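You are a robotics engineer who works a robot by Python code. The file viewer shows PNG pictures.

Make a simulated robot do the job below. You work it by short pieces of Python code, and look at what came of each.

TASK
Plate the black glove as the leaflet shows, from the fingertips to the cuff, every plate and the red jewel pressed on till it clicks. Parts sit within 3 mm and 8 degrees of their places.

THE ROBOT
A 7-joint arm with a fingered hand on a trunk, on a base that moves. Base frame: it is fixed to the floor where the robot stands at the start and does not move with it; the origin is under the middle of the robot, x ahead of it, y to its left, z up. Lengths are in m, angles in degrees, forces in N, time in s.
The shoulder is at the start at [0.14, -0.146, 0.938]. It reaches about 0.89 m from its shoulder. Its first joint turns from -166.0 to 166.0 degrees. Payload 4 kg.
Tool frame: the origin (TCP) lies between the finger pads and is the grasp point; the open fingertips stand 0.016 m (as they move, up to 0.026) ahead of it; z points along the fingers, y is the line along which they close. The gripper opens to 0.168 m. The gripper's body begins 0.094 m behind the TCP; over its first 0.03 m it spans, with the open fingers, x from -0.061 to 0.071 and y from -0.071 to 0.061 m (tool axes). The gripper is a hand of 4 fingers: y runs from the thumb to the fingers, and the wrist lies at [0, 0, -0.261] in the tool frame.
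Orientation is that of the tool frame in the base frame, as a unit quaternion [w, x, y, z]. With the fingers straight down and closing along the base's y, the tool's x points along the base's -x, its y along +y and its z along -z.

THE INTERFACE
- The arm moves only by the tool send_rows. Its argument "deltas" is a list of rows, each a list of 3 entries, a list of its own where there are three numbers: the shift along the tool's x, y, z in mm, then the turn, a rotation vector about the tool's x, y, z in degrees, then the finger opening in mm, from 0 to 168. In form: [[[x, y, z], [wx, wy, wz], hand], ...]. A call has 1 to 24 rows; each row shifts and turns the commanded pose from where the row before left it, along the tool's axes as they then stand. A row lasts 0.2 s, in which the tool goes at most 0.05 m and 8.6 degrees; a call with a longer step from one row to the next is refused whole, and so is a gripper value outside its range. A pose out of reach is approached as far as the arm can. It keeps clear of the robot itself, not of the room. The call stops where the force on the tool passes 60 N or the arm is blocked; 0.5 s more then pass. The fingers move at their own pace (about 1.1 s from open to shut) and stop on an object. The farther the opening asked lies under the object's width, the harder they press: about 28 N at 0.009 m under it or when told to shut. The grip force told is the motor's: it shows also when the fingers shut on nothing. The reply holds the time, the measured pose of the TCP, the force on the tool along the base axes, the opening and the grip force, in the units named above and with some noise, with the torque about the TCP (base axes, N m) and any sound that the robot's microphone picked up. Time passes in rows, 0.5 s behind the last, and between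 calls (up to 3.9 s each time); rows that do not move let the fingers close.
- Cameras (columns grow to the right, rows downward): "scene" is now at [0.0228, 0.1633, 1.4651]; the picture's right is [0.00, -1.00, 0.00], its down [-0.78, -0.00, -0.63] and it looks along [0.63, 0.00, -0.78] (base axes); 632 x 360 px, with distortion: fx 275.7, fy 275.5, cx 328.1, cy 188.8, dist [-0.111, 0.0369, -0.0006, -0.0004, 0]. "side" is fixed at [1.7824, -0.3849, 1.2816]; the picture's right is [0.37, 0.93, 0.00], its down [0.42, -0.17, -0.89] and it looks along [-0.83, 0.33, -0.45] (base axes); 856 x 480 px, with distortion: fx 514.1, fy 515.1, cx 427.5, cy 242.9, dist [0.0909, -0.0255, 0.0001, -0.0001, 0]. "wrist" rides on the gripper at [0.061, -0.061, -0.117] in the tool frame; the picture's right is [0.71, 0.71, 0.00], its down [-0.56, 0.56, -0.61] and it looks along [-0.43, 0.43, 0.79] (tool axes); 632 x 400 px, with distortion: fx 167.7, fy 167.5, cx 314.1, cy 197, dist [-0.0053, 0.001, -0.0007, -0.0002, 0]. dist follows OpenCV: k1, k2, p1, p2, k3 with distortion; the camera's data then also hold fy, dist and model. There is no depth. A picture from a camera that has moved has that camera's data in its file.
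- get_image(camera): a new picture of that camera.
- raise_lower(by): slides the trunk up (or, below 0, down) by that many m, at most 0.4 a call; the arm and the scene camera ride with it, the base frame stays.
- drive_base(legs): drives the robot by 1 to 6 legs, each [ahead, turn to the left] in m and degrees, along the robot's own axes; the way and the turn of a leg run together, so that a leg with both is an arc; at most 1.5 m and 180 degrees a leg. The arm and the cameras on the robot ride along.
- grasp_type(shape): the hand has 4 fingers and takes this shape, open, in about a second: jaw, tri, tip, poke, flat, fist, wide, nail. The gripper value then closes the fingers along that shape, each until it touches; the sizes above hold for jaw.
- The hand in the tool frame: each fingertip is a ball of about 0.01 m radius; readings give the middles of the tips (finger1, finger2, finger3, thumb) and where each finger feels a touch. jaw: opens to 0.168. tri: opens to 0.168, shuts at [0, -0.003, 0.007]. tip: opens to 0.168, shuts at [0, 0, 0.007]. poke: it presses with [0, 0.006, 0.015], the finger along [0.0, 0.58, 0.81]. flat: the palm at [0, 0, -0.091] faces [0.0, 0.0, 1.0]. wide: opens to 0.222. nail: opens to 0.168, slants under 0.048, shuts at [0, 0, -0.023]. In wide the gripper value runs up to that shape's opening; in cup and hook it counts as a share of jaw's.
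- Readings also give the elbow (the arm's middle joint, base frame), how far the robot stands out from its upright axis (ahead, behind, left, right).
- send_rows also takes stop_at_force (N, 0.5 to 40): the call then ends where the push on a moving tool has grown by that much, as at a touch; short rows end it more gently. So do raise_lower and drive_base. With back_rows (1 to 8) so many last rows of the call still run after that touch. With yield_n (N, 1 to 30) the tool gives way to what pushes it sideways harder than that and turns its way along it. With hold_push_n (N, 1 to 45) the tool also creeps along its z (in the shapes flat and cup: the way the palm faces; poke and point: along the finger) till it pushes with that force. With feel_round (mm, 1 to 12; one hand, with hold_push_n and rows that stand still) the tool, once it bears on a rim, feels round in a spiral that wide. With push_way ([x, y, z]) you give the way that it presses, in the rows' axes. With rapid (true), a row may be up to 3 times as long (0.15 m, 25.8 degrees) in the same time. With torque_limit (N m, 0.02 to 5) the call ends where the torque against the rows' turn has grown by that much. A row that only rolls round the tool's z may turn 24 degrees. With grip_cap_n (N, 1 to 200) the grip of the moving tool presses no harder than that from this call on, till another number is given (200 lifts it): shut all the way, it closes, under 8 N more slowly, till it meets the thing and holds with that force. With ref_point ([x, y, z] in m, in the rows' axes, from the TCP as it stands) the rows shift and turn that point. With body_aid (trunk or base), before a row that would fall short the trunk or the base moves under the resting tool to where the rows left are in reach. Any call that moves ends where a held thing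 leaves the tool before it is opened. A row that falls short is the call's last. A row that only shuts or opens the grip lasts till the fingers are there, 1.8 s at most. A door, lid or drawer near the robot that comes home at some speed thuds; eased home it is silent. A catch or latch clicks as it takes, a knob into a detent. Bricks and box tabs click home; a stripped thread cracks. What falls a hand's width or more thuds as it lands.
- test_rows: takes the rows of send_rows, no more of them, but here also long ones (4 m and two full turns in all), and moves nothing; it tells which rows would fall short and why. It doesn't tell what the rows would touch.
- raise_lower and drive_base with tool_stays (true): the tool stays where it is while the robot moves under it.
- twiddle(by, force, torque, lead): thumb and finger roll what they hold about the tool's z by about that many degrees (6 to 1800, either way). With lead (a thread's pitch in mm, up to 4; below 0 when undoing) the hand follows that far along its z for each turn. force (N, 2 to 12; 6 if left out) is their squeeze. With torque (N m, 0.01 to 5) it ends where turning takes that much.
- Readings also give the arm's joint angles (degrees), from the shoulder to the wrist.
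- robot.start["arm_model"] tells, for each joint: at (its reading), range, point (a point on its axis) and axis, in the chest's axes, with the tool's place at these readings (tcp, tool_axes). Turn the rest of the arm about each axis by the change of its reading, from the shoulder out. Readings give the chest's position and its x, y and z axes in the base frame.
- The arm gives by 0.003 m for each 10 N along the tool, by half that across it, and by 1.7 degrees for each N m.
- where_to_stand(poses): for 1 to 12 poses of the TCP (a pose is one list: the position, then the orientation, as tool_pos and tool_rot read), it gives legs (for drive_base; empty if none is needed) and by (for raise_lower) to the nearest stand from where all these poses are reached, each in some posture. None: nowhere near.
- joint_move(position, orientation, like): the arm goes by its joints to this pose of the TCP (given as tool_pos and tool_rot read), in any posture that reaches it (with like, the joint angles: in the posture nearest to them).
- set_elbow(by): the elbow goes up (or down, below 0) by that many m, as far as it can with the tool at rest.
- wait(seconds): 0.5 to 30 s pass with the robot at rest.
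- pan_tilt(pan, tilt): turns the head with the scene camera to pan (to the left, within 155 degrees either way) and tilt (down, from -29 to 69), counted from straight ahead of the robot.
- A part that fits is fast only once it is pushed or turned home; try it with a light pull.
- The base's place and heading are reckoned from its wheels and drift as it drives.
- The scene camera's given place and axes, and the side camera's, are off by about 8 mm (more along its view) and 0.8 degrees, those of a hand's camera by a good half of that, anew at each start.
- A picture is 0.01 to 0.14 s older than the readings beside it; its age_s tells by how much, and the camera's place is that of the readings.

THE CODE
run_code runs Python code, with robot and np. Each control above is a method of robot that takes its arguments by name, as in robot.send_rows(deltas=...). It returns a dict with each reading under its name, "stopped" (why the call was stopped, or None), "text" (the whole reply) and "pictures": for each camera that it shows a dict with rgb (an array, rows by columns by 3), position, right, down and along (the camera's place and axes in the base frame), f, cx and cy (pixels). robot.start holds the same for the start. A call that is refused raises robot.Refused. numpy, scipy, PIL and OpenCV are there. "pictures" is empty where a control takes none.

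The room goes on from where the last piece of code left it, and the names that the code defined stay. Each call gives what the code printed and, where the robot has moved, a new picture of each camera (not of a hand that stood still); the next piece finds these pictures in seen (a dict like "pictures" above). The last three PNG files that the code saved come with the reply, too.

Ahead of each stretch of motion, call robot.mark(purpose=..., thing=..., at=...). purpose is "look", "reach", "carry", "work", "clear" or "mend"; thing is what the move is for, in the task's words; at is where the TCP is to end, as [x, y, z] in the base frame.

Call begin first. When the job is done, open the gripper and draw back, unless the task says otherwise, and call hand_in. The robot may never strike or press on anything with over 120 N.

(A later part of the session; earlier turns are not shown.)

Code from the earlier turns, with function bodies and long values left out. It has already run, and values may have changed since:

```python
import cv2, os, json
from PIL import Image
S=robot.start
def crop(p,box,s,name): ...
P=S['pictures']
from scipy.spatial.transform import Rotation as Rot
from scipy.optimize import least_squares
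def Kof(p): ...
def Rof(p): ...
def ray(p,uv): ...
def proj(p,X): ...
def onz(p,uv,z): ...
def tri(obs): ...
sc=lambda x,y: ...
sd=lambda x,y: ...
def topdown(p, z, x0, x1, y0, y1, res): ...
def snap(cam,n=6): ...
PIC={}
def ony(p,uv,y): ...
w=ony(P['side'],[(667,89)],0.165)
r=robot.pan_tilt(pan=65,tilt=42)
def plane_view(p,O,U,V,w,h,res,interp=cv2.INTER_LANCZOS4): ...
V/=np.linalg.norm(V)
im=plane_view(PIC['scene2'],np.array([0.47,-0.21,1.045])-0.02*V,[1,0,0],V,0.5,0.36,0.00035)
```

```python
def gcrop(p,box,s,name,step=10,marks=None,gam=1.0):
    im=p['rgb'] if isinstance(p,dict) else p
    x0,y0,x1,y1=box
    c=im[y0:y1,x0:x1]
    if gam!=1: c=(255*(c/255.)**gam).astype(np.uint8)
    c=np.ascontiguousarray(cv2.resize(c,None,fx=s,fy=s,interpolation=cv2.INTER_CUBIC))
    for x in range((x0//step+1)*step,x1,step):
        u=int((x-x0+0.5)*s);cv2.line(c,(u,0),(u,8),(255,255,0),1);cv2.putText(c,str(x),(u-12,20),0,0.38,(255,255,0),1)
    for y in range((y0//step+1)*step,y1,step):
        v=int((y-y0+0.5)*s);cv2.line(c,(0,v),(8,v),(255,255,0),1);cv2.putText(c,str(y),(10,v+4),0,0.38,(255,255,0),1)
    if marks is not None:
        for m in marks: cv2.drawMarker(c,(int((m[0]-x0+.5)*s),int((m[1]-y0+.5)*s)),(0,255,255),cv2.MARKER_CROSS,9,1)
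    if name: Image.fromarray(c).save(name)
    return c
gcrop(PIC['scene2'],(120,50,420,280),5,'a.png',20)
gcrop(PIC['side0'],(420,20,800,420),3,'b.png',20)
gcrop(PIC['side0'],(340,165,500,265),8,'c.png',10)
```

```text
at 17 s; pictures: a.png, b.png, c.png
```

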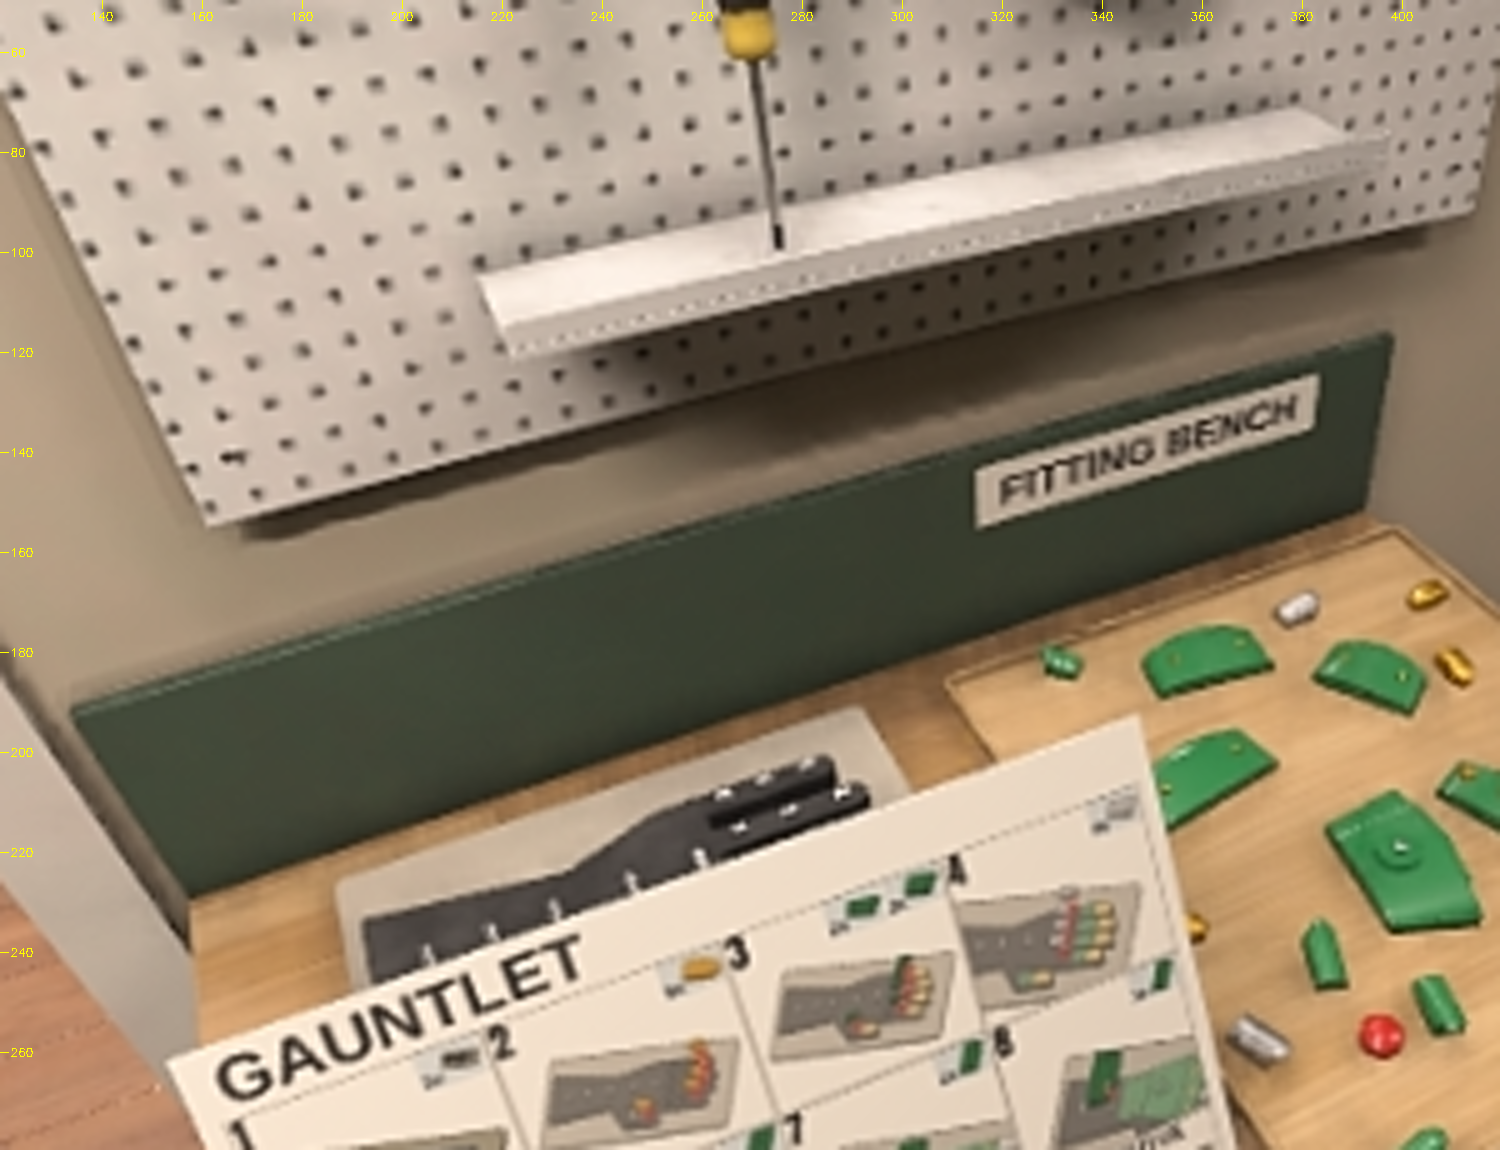

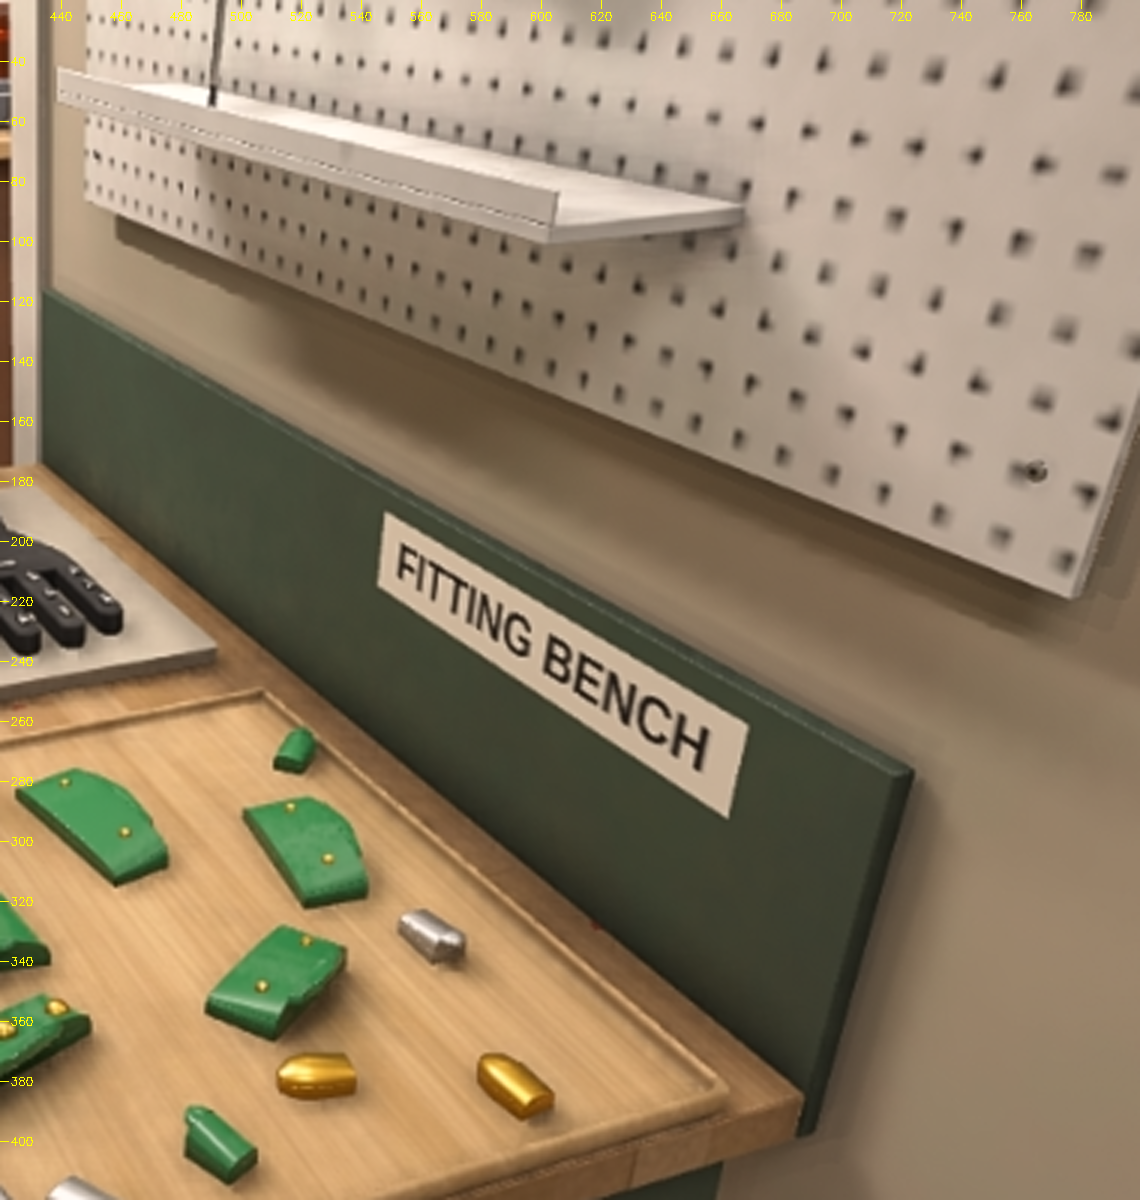

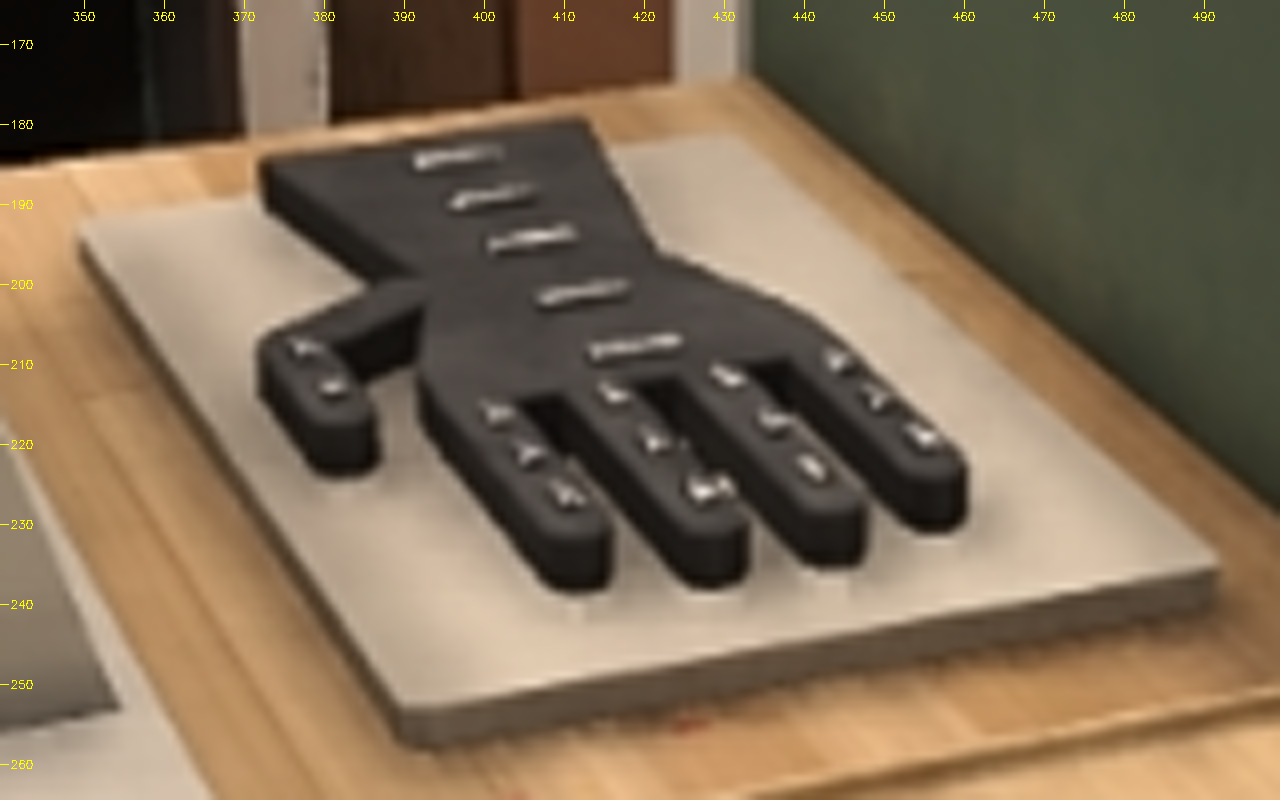

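```python
def cc(x0,y0,s): return lambda x,y:(x0+x/s-0.5,y0+y/s-0.5)
A2=cc(120,50,5);B2=cc(300,140,6);SB=cc(420,20,3);SC=cc(340,165,8);SA=cc(230,80,3);S0=cc(320,40,5)
OBS={
'shelfL_low':{'scene2':A2(512,358),'side0':SB(58,101)},
'shelfL_top':{'scene2':A2(503,327),'side0':SB(58,68)},
'shelfR_top':{'scene2':A2(1388,133),'side0':SB(556,190)},
'shelfR_low':{'scene2':A2(1386,160),'side0':SB(548,242)},
'shelfR_wall':{'scene2':A2(1295,107),'side0':SB(744,205)},
'pegL':{'scene2':A2(207,526),'side0':SB(85,200)},
'pegR':{'scene2':A2(1472,211),'side0':SB(1072,599)},
's1':{'scene2':A2(975,469),'side0':SB(385,512)},'s2':{'scene2':A2(978,528),'side0':SB(377,586)},
's3':{'scene2':A2(1319,374),'side0':SB(749,725)},'s4':{'scene2':A2(1313,431),'side0':SB(728,817)},
'benchBL':{'scene2':A2(189,901),'side0':SB(42,465)},'benchBR':{'scene2':A2(1365,510),'side0':SB(803,1098)},
'boardBR':{'scene2':A2(862,707),'side0':SC(1217,566),'scene0':S0(123,415)},
'boardBL':{'scene2':A2(335,882),'side0':SC(730,133),'scene0':S0(127,802)},
'boardFR':{'side0':SC(398,710),'scene0':S0(420,419)},
'boardFL':{'side0':SC(78,228),'scene0':S0(511,806)},
'leafTR':{'scene2':A2(1138,714),'side0':SA(325,183),'scene0':S0(625,96)},
'leafTL':{'scene2':A2(166,1057),'side0':SA(213,50),'scene0':S0(843,520)},
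'leafBR':{'scene2':B2(428,957),'side0':SA(117,625)},
'benchFL':{'side0':SA(12,358),'scene0':S0(1003,962)},
'benchFR':{'scene2':B2(1190,622)},
'jewel':{'scene2':B2(579,703),'side0':SA(274,709),'scene0':S0(585,308)},
'stud':{'scene2':B2(601,474),'side0':SA(497,730)},
'k1':{'scene2':B2(681,384),'side0':SA(626,827)},'k2':{'scene2':B2(732,409),'side0':SA(574,849),'scene0':S0(431,180)},'k3':{'scene2':B2(788,438),'side0':SA(515,882),'scene0':S0(463,173)},'k4':{'scene2':B2(840,475),'side0':SA(456,923)},
'g_far':{'scene2':B2(632,174),'side0':SA(1085,904),'scene0':S0(201,137)},
'g_mid':{'scene2':B2(665,259),'side0':SA(886,895),'scene0':S0(286,155)},
'g_r':{'scene2':B2(922,486),'side0':SA(436,1031),'scene0':S0(502,160)},
'g_fr':{'scene2':B2(990,616),'side0':SA(219,1027),'scene0':S0(592,181)},
'g_l':{'side0':SA(462,610),'scene0':S0(453,347)},
's_far':{'scene2':B2(477,190),'side0':SA(1001,755),'scene0':S0(173,187)},
's_l':{'scene2':B2(430,708),'side0':SA(304,639),'scene0':S0(571,350)},
's_r1':{'scene2':B2(862,364),'side0':SA(658,1031),'scene0':S0(410,137)},
's_r2':{'scene2':B2(910,413),'side0':SA(564,1053),'scene0':S0(452,141)},
'm_far':{'scene2':B2(193,255),'side0':SA(865,570),'scene0':S0(149,305)},
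'm_r':{'scene2':B2(767,305),'side0':SA(790,965),'scene0':S0(345,144)},
'm_a':{'scene2':B2(510,607),'side0':SA(384,688),'scene0':S0(515,302)},
'm_b':{'scene2':B2(647,665),'side0':SA(286,752),'scene0':S0(576,279)},
'm_near':{'scene2':B2(622,848),'side0':SA(128,708)},
'l1':{'scene2':A2(808,764),'side0':SC(922,433),'scene0':S0(211,444)},
'l3':{'scene2':A2(723,793),'side0':SC(837,358),'scene0':S0(218,495)},
'r1':{'scene2':A2(843,793),'side0':SC(810,465),'scene0':S0(257,433)},
'r3':{'scene2':A2(739,826),'side0':SC(728,375),'scene0':S0(266,495)},
'bar1':{'side0':SC(635,346),'scene0':S0(294,527)},'bar5':{'side0':SC(458,156),'scene0':S0(320,716)},
'th1':{'side0':SC(332,386),'scene0':S0(423,533)},'th2':{'side0':SC(302,345),'scene0':S0(429,562)},
}
def adj(p,v):
    q=dict(p);R=Rot.from_rotvec(v[3:6]).as_matrix()@Rof(p)
    q['position']=p['position']+v[:3];q['right'],q['down'],q['along']=R.T
    return q
def BA(OBS,cams,pri,extra=None):
    names=[k for k in OBS if len(OBS[k])>1]
    X0=np.array([tri([(PIC[c],uv) for c,uv in OBS[k].items()])[0] for k in names])
    def un(x): return {c:adj(PIC[c],x[6*i:6*i+6]) for i,c in enumerate(cams)},x[6*len(cams):].reshape(-1,3)
    def f(x):
        C,X=un(x);res=[]
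        for c in cams:
            idx=[i for i,k in enumerate(names) if c in OBS[k]]
            res.append(((proj(C[c],X[idx])-np.array([OBS[names[i]][c] for i in idx]))/0.6).ravel())
        for i,c in enumerate(cams): res.append(x[6*i:6*i+6]/np.array(pri[c]))
        if extra: res.append(extra(dict(zip(names,X))))
        return np.concatenate(res)
    s=least_squares(f,np.r_[np.zeros(6*len(cams)),X0.ravel()],loss='soft_l1',x_scale=0.01)
    C,X=un(s.x);return C,dict(zip(names,X)),s
d=np.radians
pri={'side0':[.006]*3+[d(.5)]*3,'scene0':[.006]*3+[d(.5)]*3,'scene2':[.03,.03,.006,d(.5),d(.5),d(2)]}
def extra(X):
    z=lambda *k:[(X[a][2]-X[k[0]][2])/0.001 for a in k[1:]]
    return np.array(z('boardBR','boardBL','boardFR','boardFL')+z('g_far','g_mid','g_r','g_fr','g_l')+z('benchBL','benchBR','benchFL')+z('s1','s3')+z('pegL','pegR'))
C,X,s=BA(OBS,['side0','scene0','scene2'],pri,extra)
print(s.cost,s.x[:18].reshape(3,6)*[1,1,1,57.3,57.3,57.3])
for k in X: print(k,X[k],[np.round(proj(C[c],X[k])[0]-uv,1).tolist() for c,uv in OBS[k].items()])
print(onz(C['scene2'],OBS['benchFR']['scene2'],X['benchBR'][2]))
```

```text
14.929172810263768 [[-0.0005 -0.002   0.0001 -0.1102  0.2737  0.3252]
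 [ 0.0013  0.0025 -0.0001  0.4401  0.4569  0.2931]
 [-0.0292 -0.0109 -0.0001 -0.1298  0.4165  0.1924]]
shelfL_low [0.7155 0.062  1.1517] [[0.0, 0.2], [0.1, -0.2]]
shelfL_top [0.7156 0.0612 1.1717] [[-0.1, -0.8], [-0.2, 0.4]]
shelfR_top [1.2537 0.0536 1.1722] [[0.0, 0.0], [0.0, -0.0]]
shelfR_low [1.2552 0.0526 1.1524] [[0.0, 0.8], [0.1, -0.2]]
shelfR_wall [1.2551 0.1507 1.1586] [[-0.0, -0.1], [-0.0, 0.0]]
pegL [0.5367 0.1625 1.0509] [[0.0, -0.0], [-0.0, -0.1]]
pegR [1.4375 0.149  1.051 ] [[-0.1, 0.0], [-0.0, 0.1]]
s1 [1.0119 0.1621 0.9356] [[0.1, 0.1], [0.0, -0.1]]
s2 [1.0119 0.1621 0.8848] [[-0.0, -0.1], [-0.0, 0.0]]
s3 [1.3129 0.1577 0.9357] [[-0.1, -0.0], [-0.0, 0.1]]
s4 [1.3135 0.1571 0.8864] [[-0.1, -0.7], [-0.1, 0.1]]
benchBL [0.4185 0.1717 0.7787] [[0.1, -0.1], [-0.1, -0.3]]
benchBR [1.3874 0.1552 0.7787] [[0.2, 0.6], [0.1, -0.1]]
boardBR [0.8904 0.1162 0.7952] [[-0.2, -0.1], [0.1, 0.2], [0.2, 0.0]]
boardBL [0.5164 0.1242 0.7953] [[0.1, -0.1], [0.2, 0.1], [0.2, 0.3]]
boardFR [ 0.8871 -0.1169  0.7953] [[0.2, 0.1], [0.5, 0.2]]
boardFL [ 0.5159 -0.1088  0.7947] [[-0.1, -0.4], [-0.1, -0.2]]
leafTR [ 0.918  -0.2101  1.0451] [[-0.2, -0.4], [-0.4, 0.2], [-0.3, -0.1]]
leafTL [ 0.4981 -0.2012  1.0444] [[0.0, 0.4], [0.5, -0.1], [0.1, -0.1]]
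leafBR [ 0.9144 -0.3592  0.7845] [[-0.3, -0.5], [-0.3, 0.2]]
benchFL [ 0.4112 -0.3913  0.779 ] [[-0.0, 0.2], [-0.1, 0.1]]
jewel [ 1.051  -0.2894  0.7915] [[-0.1, -0.3], [-0.1, 0.1], [0.0, 0.1]]
stud [ 1.1415 -0.1888  0.81  ] [[0.1, 0.1], [0.0, -0.0]]
k1 [ 1.2312 -0.1532  0.803 ] [[0.1, 0.3], [0.1, -0.1]]
k2 [ 1.2408 -0.184   0.8063] [[-0.1, 0.1], [-0.1, 0.0], [-0.2, -0.2]]
k3 [ 1.2528 -0.2173  0.8071] [[0.1, 0.2], [0.0, -0.0], [-0.1, -0.1]]
k4 [ 1.2633 -0.2487  0.8025] [[-0.0, -0.0], [-0.0, 0.0]]
g_far [1.3456 0.0267 0.7916] [[-0.2, -0.2], [-0.1, 0.2], [-0.3, -0.0]]
g_mid [ 1.3076 -0.0545  0.7917] [[0.3, 0.1], [0.0, -0.1], [-0.3, 0.3]]
g_r [ 1.3092 -0.2718  0.7914] [[0.1, -0.2], [-0.0, -0.1], [0.0, -0.0]]
g_fr [ 1.2725 -0.3547  0.7915] [[0.1, -0.0], [0.0, -0.0], [0.2, -0.1]]
g_l [ 0.9889 -0.1613  0.7917] [[0.1, 0.0], [0.1, 0.1]]
s_far [1.239  0.0568 0.7943] [[0.1, 0.3], [0.2, -0.1], [0.5, 0.2]]
s_l [ 0.9854 -0.2585  0.7922] [[0.4, 0.1], [-0.0, -0.2], [-0.4, 0.4]]
s_r1 [ 1.3463 -0.187   0.7941] [[0.1, 0.2], [0.1, -0.0], [0.3, 0.1]]
s_r2 [ 1.3425 -0.2275  0.7938] [[-0.4, -0.3], [-0.1, 0.1], [0.0, -0.1]]
m_far [1.0429 0.091  0.7948] [[-0.1, -0.2], [-0.1, 0.1], [-0.2, -0.1]]
m_r [ 1.3326 -0.1182  0.7934] [[-0.2, -0.0], [-0.0, 0.0], [0.1, -0.1]]
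m_a [ 1.0553 -0.2278  0.7927] [[0.2, 0.1], [0.1, -0.1], [-0.0, 0.2]]
m_b [ 1.0941 -0.291   0.7926] [[0.3, 0.3], [0.1, -0.1], [-0.2, 0.1]]
m_near [ 1.0191 -0.3631  0.7916] [[0.0, 0.0], [0.0, -0.0]]
l1 [0.8278 0.0553 0.8193] [[-0.3, -0.0], [-0.1, 0.2], [-0.1, -0.4]]
l3 [0.7688 0.0551 0.8196] [[0.1, 0.1], [-0.1, -0.1], [-0.2, -0.0]]
r1 [0.8382 0.0179 0.8204] [[-0.3, -0.0], [0.2, 0.2], [0.6, -0.2]]
r3 [0.7686 0.0211 0.8198] [[0.2, 0.2], [-0.0, -0.1], [-0.2, 0.0]]
bar1 [0.7368 0.0044 0.8189] [[-0.1, 0.0], [-0.2, -0.1]]
bar5 [0.5655 0.0071 0.8196] [[-0.3, 0.0], [-0.3, -0.1]]
th1 [ 0.7316 -0.086   0.8186] [[0.1, 0.0], [0.1, 0.0]]
th2 [ 0.7015 -0.0855  0.8196] [[0.2, 0.0], [0.3, 0.1]]
[[ 1.3769 -0.4081  0.7787]]
at 17 s; pictures: none, as the robot has not moved
```

```python
PIC['wrist2']=snap('wrist',12)
gcrop(PIC['wrist2'],(330,100,520,340),5,'a.png',20,gam=0.6)
gcrop(PIC['scene1'],(0,0,280,300),4,'b.png',20,gam=0.7)
gcrop(PIC['scene2'],(330,230,520,360),6,'c.png',20,gam=0.7)
print(topdown(PIC['wrist2'],0,0,0.01,0,0.01,0.005).shape)
```

```text
(2, 2, 3)
at 17 s; pictures: a.png, b.png, c.png
```

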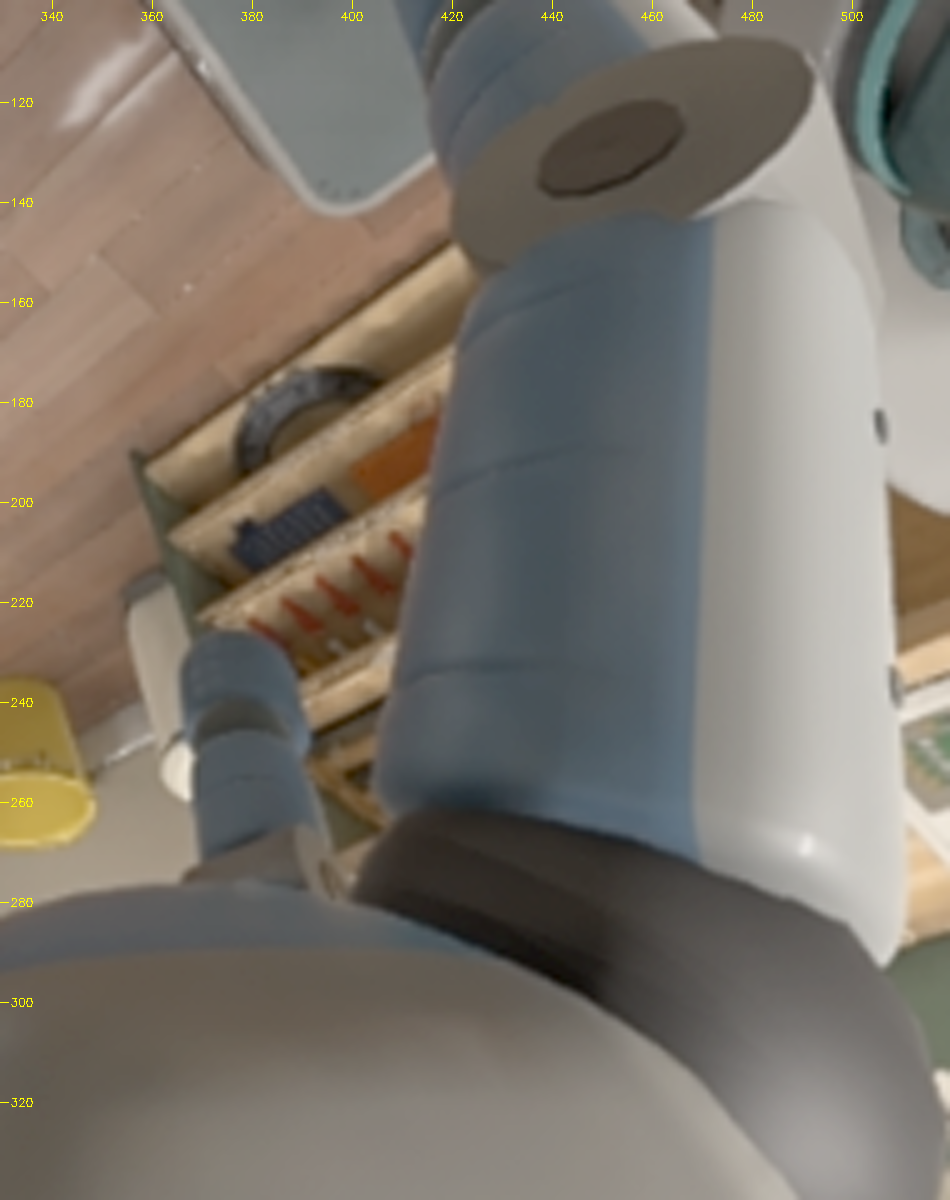

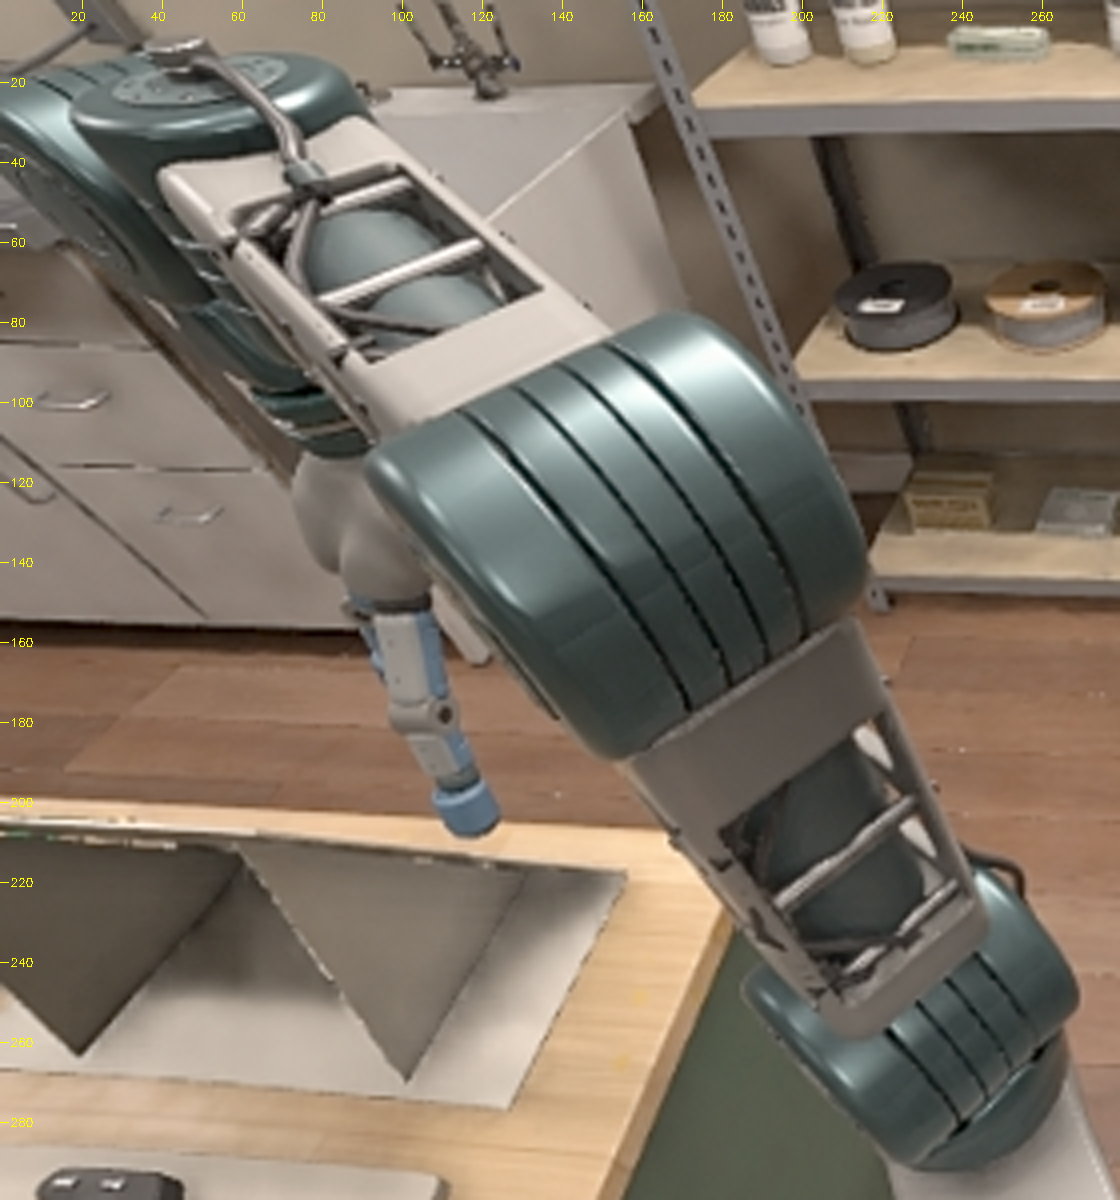

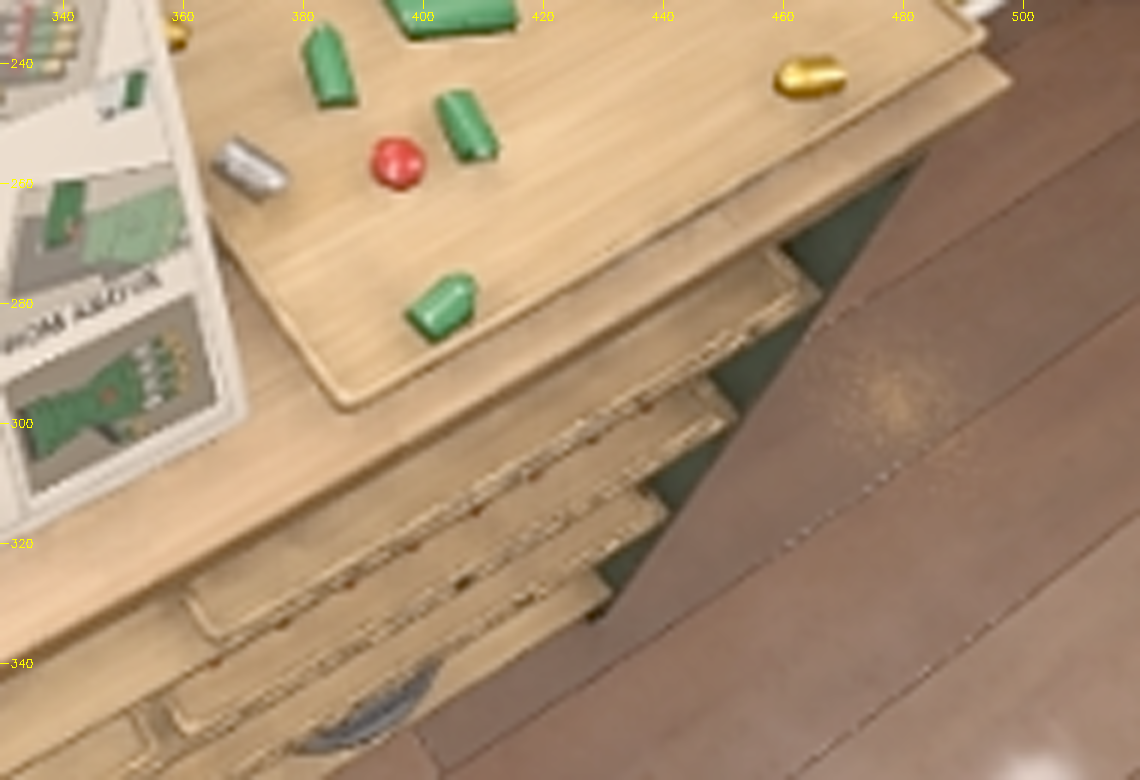

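```python
AM=S['arm_model'];AQ=np.array(AM['at']);AP=np.array(AM['point']);AA=np.array(AM['axis']);AA/=np.linalg.norm(AA,axis=1,keepdims=True);ARG=np.array(AM['range'])
def fk(q,cp=np.zeros(3),cR=np.eye(3)):
    R=np.eye(3);t=np.zeros(3);pts=[];axs=[]
    for i in range(7):
        pts.append(R@AP[i]+t);axs.append(R@AA[i])
        Ri=Rot.from_rotvec(AA[i]*np.radians(q[i]-AQ[i])).as_matrix()
        t=t+R@(AP[i]-Ri@AP[i]);R=R@Ri
    tcp=R@np.array(AM['tcp'])+t;Rt=R@np.array(AM['tool_axes']).T
    return cR@tcp+cp,cR@Rt,np.array(pts)@cR.T+cp,np.array(axs)@cR.T
def ik(p,R,q0,cp,cR,w=1e-5):
    def f(q):
        t,Rt,_,_=fk(q,cp,cR)
        return np.r_[t-p,0.2*Rot.from_matrix(Rt@R.T).as_rotvec(),w*(q-q0)]
    s=least_squares(f,np.clip(q0,ARG[:,0]+.01,ARG[:,1]-.01),bounds=(ARG[:,0],ARG[:,1]))
    return s.x,np.linalg.norm(s.fun[:6])
Rz=lambda a:Rot.from_euler('z',a,degrees=True).as_matrix()
Rx=lambda a:Rot.from_euler('x',a,degrees=True).as_matrix()
Ry=lambda a:Rot.from_euler('y',a,degrees=True).as_matrix()
RD=np.diag([-1.,1,-1])
# wrist housing sizes from scene1
t,Rt,pts,axs=fk(AQ,np.array([0.0008,-0.0007,1.0173]))
for dz in (0.03,0.04,0.05,0.06): print(dz,proj(PIC['scene1'],[pts[4]+[0,0,dz],pts[5]+[0,0,dz]]).round(0).tolist())
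for rr in (0.04,0.05,0.06): print('elbow',rr,proj(PIC['scene1'],[pts[3]+axs[3]*rr,pts[3]-axs[3]*rr]).round(0).tolist())
def segd(a,b,c,d,n=30):
    A=a+np.linspace(0,1,n)[:,None]*(b-a);B=c+np.linspace(0,1,60)[:,None]*(d-c)
    return np.min(np.linalg.norm(A[:,None]-B[None],axis=2))
for x0 in (0.88,0.95,1.0):
  cp=np.array([x0,-0.672,1.105]);cR=Rz(89)
  for n,p,R in [('l3',[.769,.055,.81],RD),('l1',[.828,.055,.81],RD),('th2',[.70,-.086,.81],RD),('bar5',[.565,.007,.82],RD@Rz(90)),('bar5t',[.565,.007,.82],Rx(12)@RD@Rz(90)),('bar5t2',[.565,.007,.82],Rx(20)@RD@Rz(90)),('gfar',[1.346,.027,.77],RD),('sfar',[1.239,.057,.77],RD),('mfar',[1.043,.091,.77],RD),('c2',[1.15,.04,.78],RD)]:
    q,e=ik(np.array(p),R,np.array([10,-10,50,40,0,90,0.]),cp,cR)
    t,Rt,pts,axs=fk(q,cp,cR)
    print(x0,n,round(e,4),q.round(0),'leaf',[round(segd(pts[i],pts[i+1],X['leafTL'],X['leafTR']),3) for i in (2,3,4)],'z5,z6',pts[4,2].round(3),pts[5,2].round(3))
```

```text
0.03 [[53.0, 28.0], [19.0, 18.0]]
0.04 [[46.0, 19.0], [11.0, 9.0]]
0.05 [[38.0, 9.0], [1.0, -1.0]]
0.06 [[30.0, -1.0], [-9.0, -12.0]]
elbow 0.04 [[119.0, 152.0], [185.0, 116.0]]
elbow 0.05 [[110.0, 157.0], [192.0, 112.0]]
elbow 0.06 [[100.0, 163.0], [200.0, 108.0]]
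0.88 l3 0.0 [  5. -21.  65.  55.  -0.  60.  15.] leaf [np.float64(0.13), np.float64(0.131), np.float64(0.209)] z5,z6 1.108 1.071
0.88 l1 0.0 [ 10. -20.  63.  60.  -0.  58.   9.] leaf [np.float64(0.138), np.float64(0.139), np.float64(0.211)] z5,z6 1.111 1.071
0.88 th2 0.0 [ 11. -43.  45.  95.  -0.  40.  31.] leaf [np.float64(0.205), np.float64(0.114), np.float64(0.112)] z5,z6 1.128 1.071
0.88 bar5 0.0 [-22.  -9.  68.  48.  -0.  65. 119.] leaf [np.float64(0.129), np.float64(0.112), np.float64(0.166)] z5,z6 1.113 1.081
0.88 bar5t 0.0 [ -6. -34.  60.  64.  11.  46. 120.] leaf [np.float64(0.165), np.float64(0.113), np.float64(0.123)] z5,z6 1.116 1.075
0.88 bar5t2 0.0 [ 21. -72.  93.   2.  41.  66. 100.] leaf [np.float64(0.086), np.float64(0.02), np.float64(0.054)] z5,z6 1.07 1.065
0.88 gfar 0.0466 [ 35.  -0.  90.  15.  -0.  65. -36.] leaf [np.float64(0.21), np.float64(0.223), np.float64(0.36)] z5,z6 1.05 1.03
0.88 sfar 0.0271 [ 27.  -0.  90.  15.  -0.  69. -28.] leaf [np.float64(0.16), np.float64(0.169), np.float64(0.313)] z5,z6 1.051 1.032
0.88 mfar 0.0044 [ 12.  -0.  90.  15.  -0.  74. -13.] leaf [np.float64(0.061), np.float64(0.066), np.float64(0.248)] z5,z6 1.05 1.031
0.88 c2 0.0 [ 24.  -3.  78.  37.  -0.  66. -22.] leaf [np.float64(0.146), np.float64(0.154), np.float64(0.28)] z5,z6 1.072 1.041
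0.95 l3 0.0 [ -2. -19.  70.  46.  -0.  64.  20.] leaf [np.float64(0.112), np.float64(0.114), np.float64(0.207)] z5,z6 1.103 1.071
0.95 l1 0.0 [  4. -21.  66.  54.  -0.  60.  15.] leaf [np.float64(0.127), np.float64(0.13), np.float64(0.21)] z5,z6 1.108 1.071
0.95 th2 0.0 [  6. -44.  50.  85.  -0.  45.  37.] leaf [np.float64(0.195), np.float64(0.11), np.float64(0.11)] z5,z6 1.124 1.071
0.95 bar5 0.0066 [-33.  -0.  85.  15.   0.  79. 122.] leaf [np.float64(0.064), np.float64(0.049), np.float64(0.147)] z5,z6 1.093 1.081
0.95 bar5t 0.0 [-11. -36.  92.   2.  35.  75. 102.] leaf [np.float64(0.064), np.float64(0.023), np.float64(0.09)] z5,z6 1.08 1.075
0.95 bar5t2 0.0 [ -1. -52.  93.   2.  42.  66. 101.] leaf [np.float64(0.081), np.float64(0.02), np.float64(0.054)] z5,z6 1.07 1.065
0.95 gfar 0.0225 [ 31.  -0.  90.  15.  -0.  70. -32.] leaf [np.float64(0.243), np.float64(0.262), np.float64(0.398)] z5,z6 1.051 1.032
0.95 sfar 0.0086 [ 22.  -0.  90.  15.  -0.  73. -23.] leaf [np.float64(0.192), np.float64(0.204), np.float64(0.343)] z5,z6 1.05 1.031
0.95 mfar 0.0 [11. -5. 82. 30. -0. 68. -6.] leaf [np.float64(0.11), np.float64(0.115), np.float64(0.26)] z5,z6 1.059 1.031
0.95 c2 0.0 [ 22.  -8.  69.  54.  -0.  57. -15.] leaf [np.float64(0.193), np.float64(0.205), np.float64(0.289)] z5,z6 1.082 1.041
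1.0 l3 0.0 [ -9. -14.  76.  35.  -0.  70.  22.] leaf [np.float64(0.09), np.float64(0.09), np.float64(0.204)] z5,z6 1.097 1.071
1.0 l1 0.0 [ -1. -20.  69.  47.  -0.  64.  19.] leaf [np.float64(0.116), np.float64(0.117), np.float64(0.209)] z5,z6 1.104 1.071
1.0 th2 0.0 [  2. -43.  54.  77.  -0.  49.  41.] leaf [np.float64(0.185), np.float64(0.107), np.float64(0.107)] z5,z6 1.12 1.071
1.0 bar5 0.0234 [-36.  -0.  85.  15.  -0.  75. 125.] leaf [np.float64(0.072), np.float64(0.049), np.float64(0.129)] z5,z6 1.093 1.08
1.0 bar5t 0.0 [-36.  -7.  84.  18.  21.  68. 111.] leaf [np.float64(0.088), np.float64(0.049), np.float64(0.097)] z5,z6 1.089 1.075
1.0 bar5t2 0.0 [-21. -31.  93.   3.  41.  66. 101.] leaf [np.float64(0.086), np.float64(0.021), np.float64(0.054)] z5,z6 1.071 1.065
1.0 gfar 0.0072 [ 27.  -0.  90.  15.  -0.  74. -28.] leaf [np.float64(0.267), np.float64(0.289), np.float64(0.421)] z5,z6 1.05 1.031
1.0 sfar 0.0 [ 21.  -3.  83.  29.  -0.  68. -19.] leaf [np.float64(0.225), np.float64(0.237), np.float64(0.36)] z5,z6 1.058 1.031
1.0 mfar 0.0 [ 9. -8. 79. 35. -0. 65. -1.] leaf [np.float64(0.137), np.float64(0.141), np.float64(0.264)] z5,z6 1.062 1.031
1.0 c2 0.0 [ 21. -12.  65.  61.  -0.  54. -10.] leaf [np.float64(0.221), np.float64(0.231), np.float64(0.295)] z5,z6 1.085 1.041
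at 17 s; pictures: none, as the robot has not moved
```

```python
robot.mark(purpose='reach',thing='the stand at the bench between the tray and the glove',at=[1.34,-0.36,1.145])
r=robot.raise_lower(by=0.088)
r=robot.drive_base(legs=[[0.1975,2.4],[0.1885,90]])
print(r['text'])
r=robot.pan_tilt(pan=-10,tilt=56)
PIC['scene3']=snap('scene',8);PIC['side3']=snap('side',4);PIC['wrist3']=snap('wrist',12)
gcrop(PIC['scene3'],(130,60,520,340),4,'a.png',20)
```

```text
time_s: 23.6
tool_pos: [1.3491, -0.3571, 1.1448]
tool_rot: [0.0, -0.691, 0.722, 0.001]
contact_force: [0.7, 0.2, -0.2]
ft_torque: [-0.01, 0.02, 0.05]
grip_width: 0.168
gripper_force: 0.0
shape: jaw
fingertips: [[0.0928, 0.0002, 0.007], [-0.0002, 0.0932, 0.0067], [-0.0931, 0.001, 0.0069], [0.0004, -0.0927, 0.0065]]
joint angles: [61.4, -26.9, -7.2, 97.2, -2.1, 90.1, -122.4]
elbow: [1.1794, -0.5874, 1.37]
trunk travel left (down, up): [-0.589, 0.001]
robot x, y, heading: [1.027, -0.7198, 87.6]
stands out: [0.484, 0.255, 0.293, 0.412]
chest position: [1.0257, -0.7228, 1.1052]
chest axes: [[0.0436, 0.999, -0.0004], [-0.999, 0.0436, 0.0], [0.0, 0.0004, 1.0]]
head pan, tilt: [65.0, 42.1]
at 25 s; pictures: scene, wrist, side, a.png
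```

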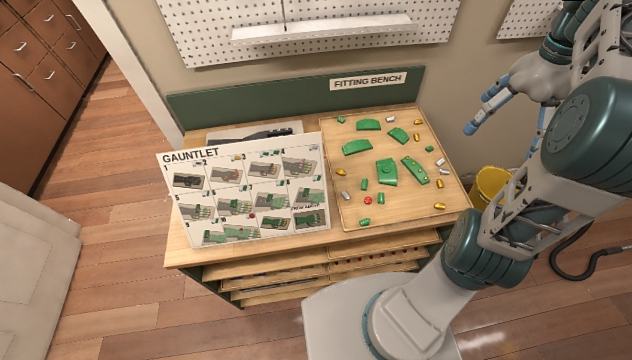

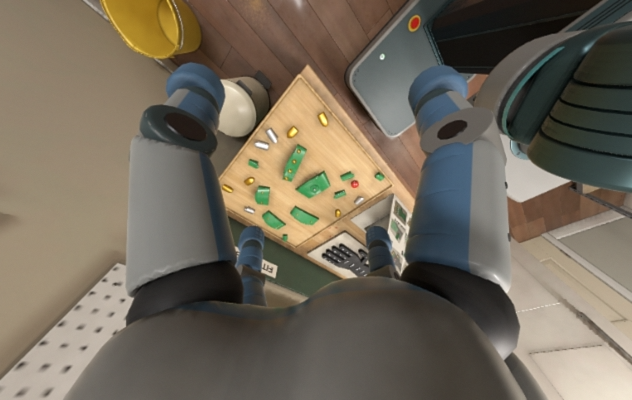

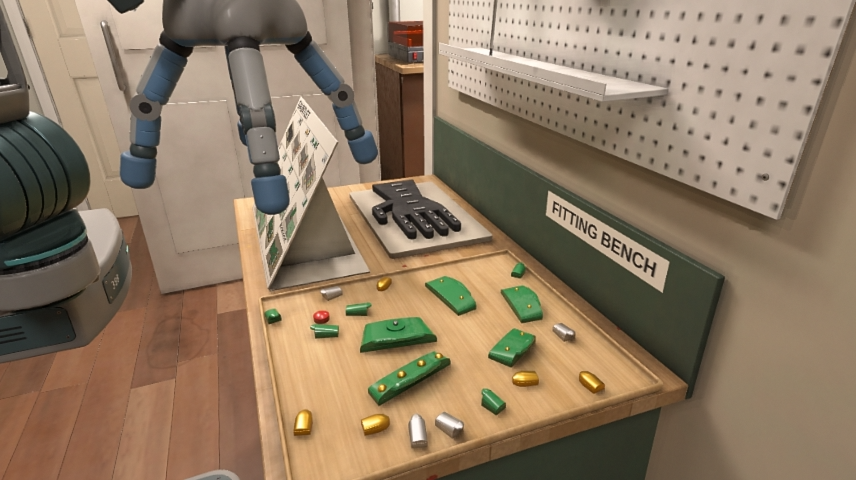

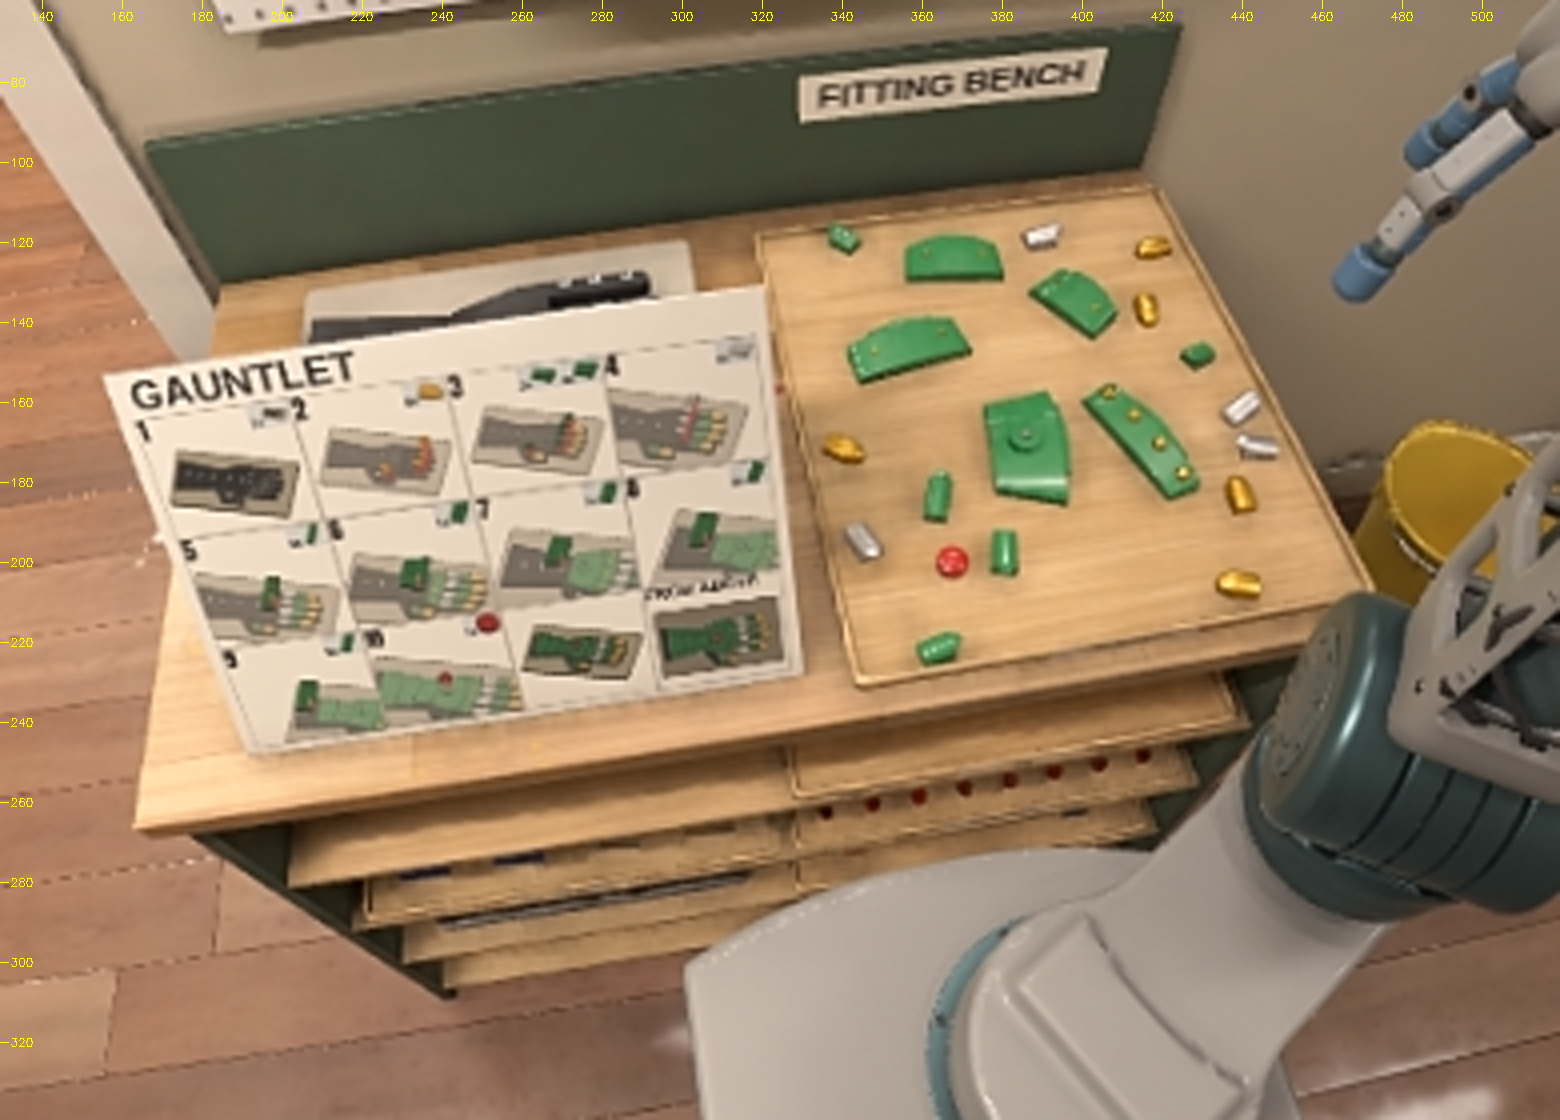

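```python
gcrop(PIC['wrist3'],(205,55,425,285),5,'a.png',10)
S3=cc(130,60,4)
for k,v in {'s1':(798,78),'s2':(801,124),'s3':(1109,47),'s4':(1101,91),'benchBL':(221,284),'benchBR':(1141,168),'boardBR':(687,240),'boardBL':(308,291),'leafTR':(764,286),'leafTL':(103,376),'leafBR':(803,676),'benchFL':(135,825),
 'jewel':(953,562),'stud':(1026,434),'k1':(1111,391),'k2':(1135,414),'k3':(1160,443),'k4':(1183,473),'g_far':(1153,247),'g_mid':(1146,310),'g_r':(1240,494),'g_fr':(1238,584),'g_l':(843,448),'s_far':(1041,236),'s_l':(864,541),'s_r1':(1242,408),'s_r2':(1257,447),'m_far':(843,239),'m_r':(1197,355),'m_a':(938,497),'m_b':(1005,553),'m_near':(939,648)}.items():
    OBS[k]['scene3']=S3(*v)
pri['scene3']=[.03,.03,.006,d(.5),d(.5),d(2)]
C,X,s=BA(OBS,['side0','scene0','scene2','scene3'],pri,extra)
print(s.cost,s.x[:24].reshape(4,6)*[1,1,1,57.3,57.3,57.3])
print('cab foot',onz(C['scene3'],S3(452,997),0.0),X['benchFL'])
```

```text
20.905074035708147 [[-0.0003 -0.0016 -0.0004 -0.0932  0.277   0.3142]
 [ 0.0021  0.0027  0.      0.4702  0.4637  0.2822]
 [-0.0282 -0.0107 -0.0008 -0.0879  0.4307  0.1911]
 [-0.0307 -0.0136  0.0012 -0.3885  0.3843  1.8441]]
cab foot [[ 0.4347 -0.3791  0.    ]] [ 0.4114 -0.3904  0.7791]
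at 25 s; pictures: a.png
```

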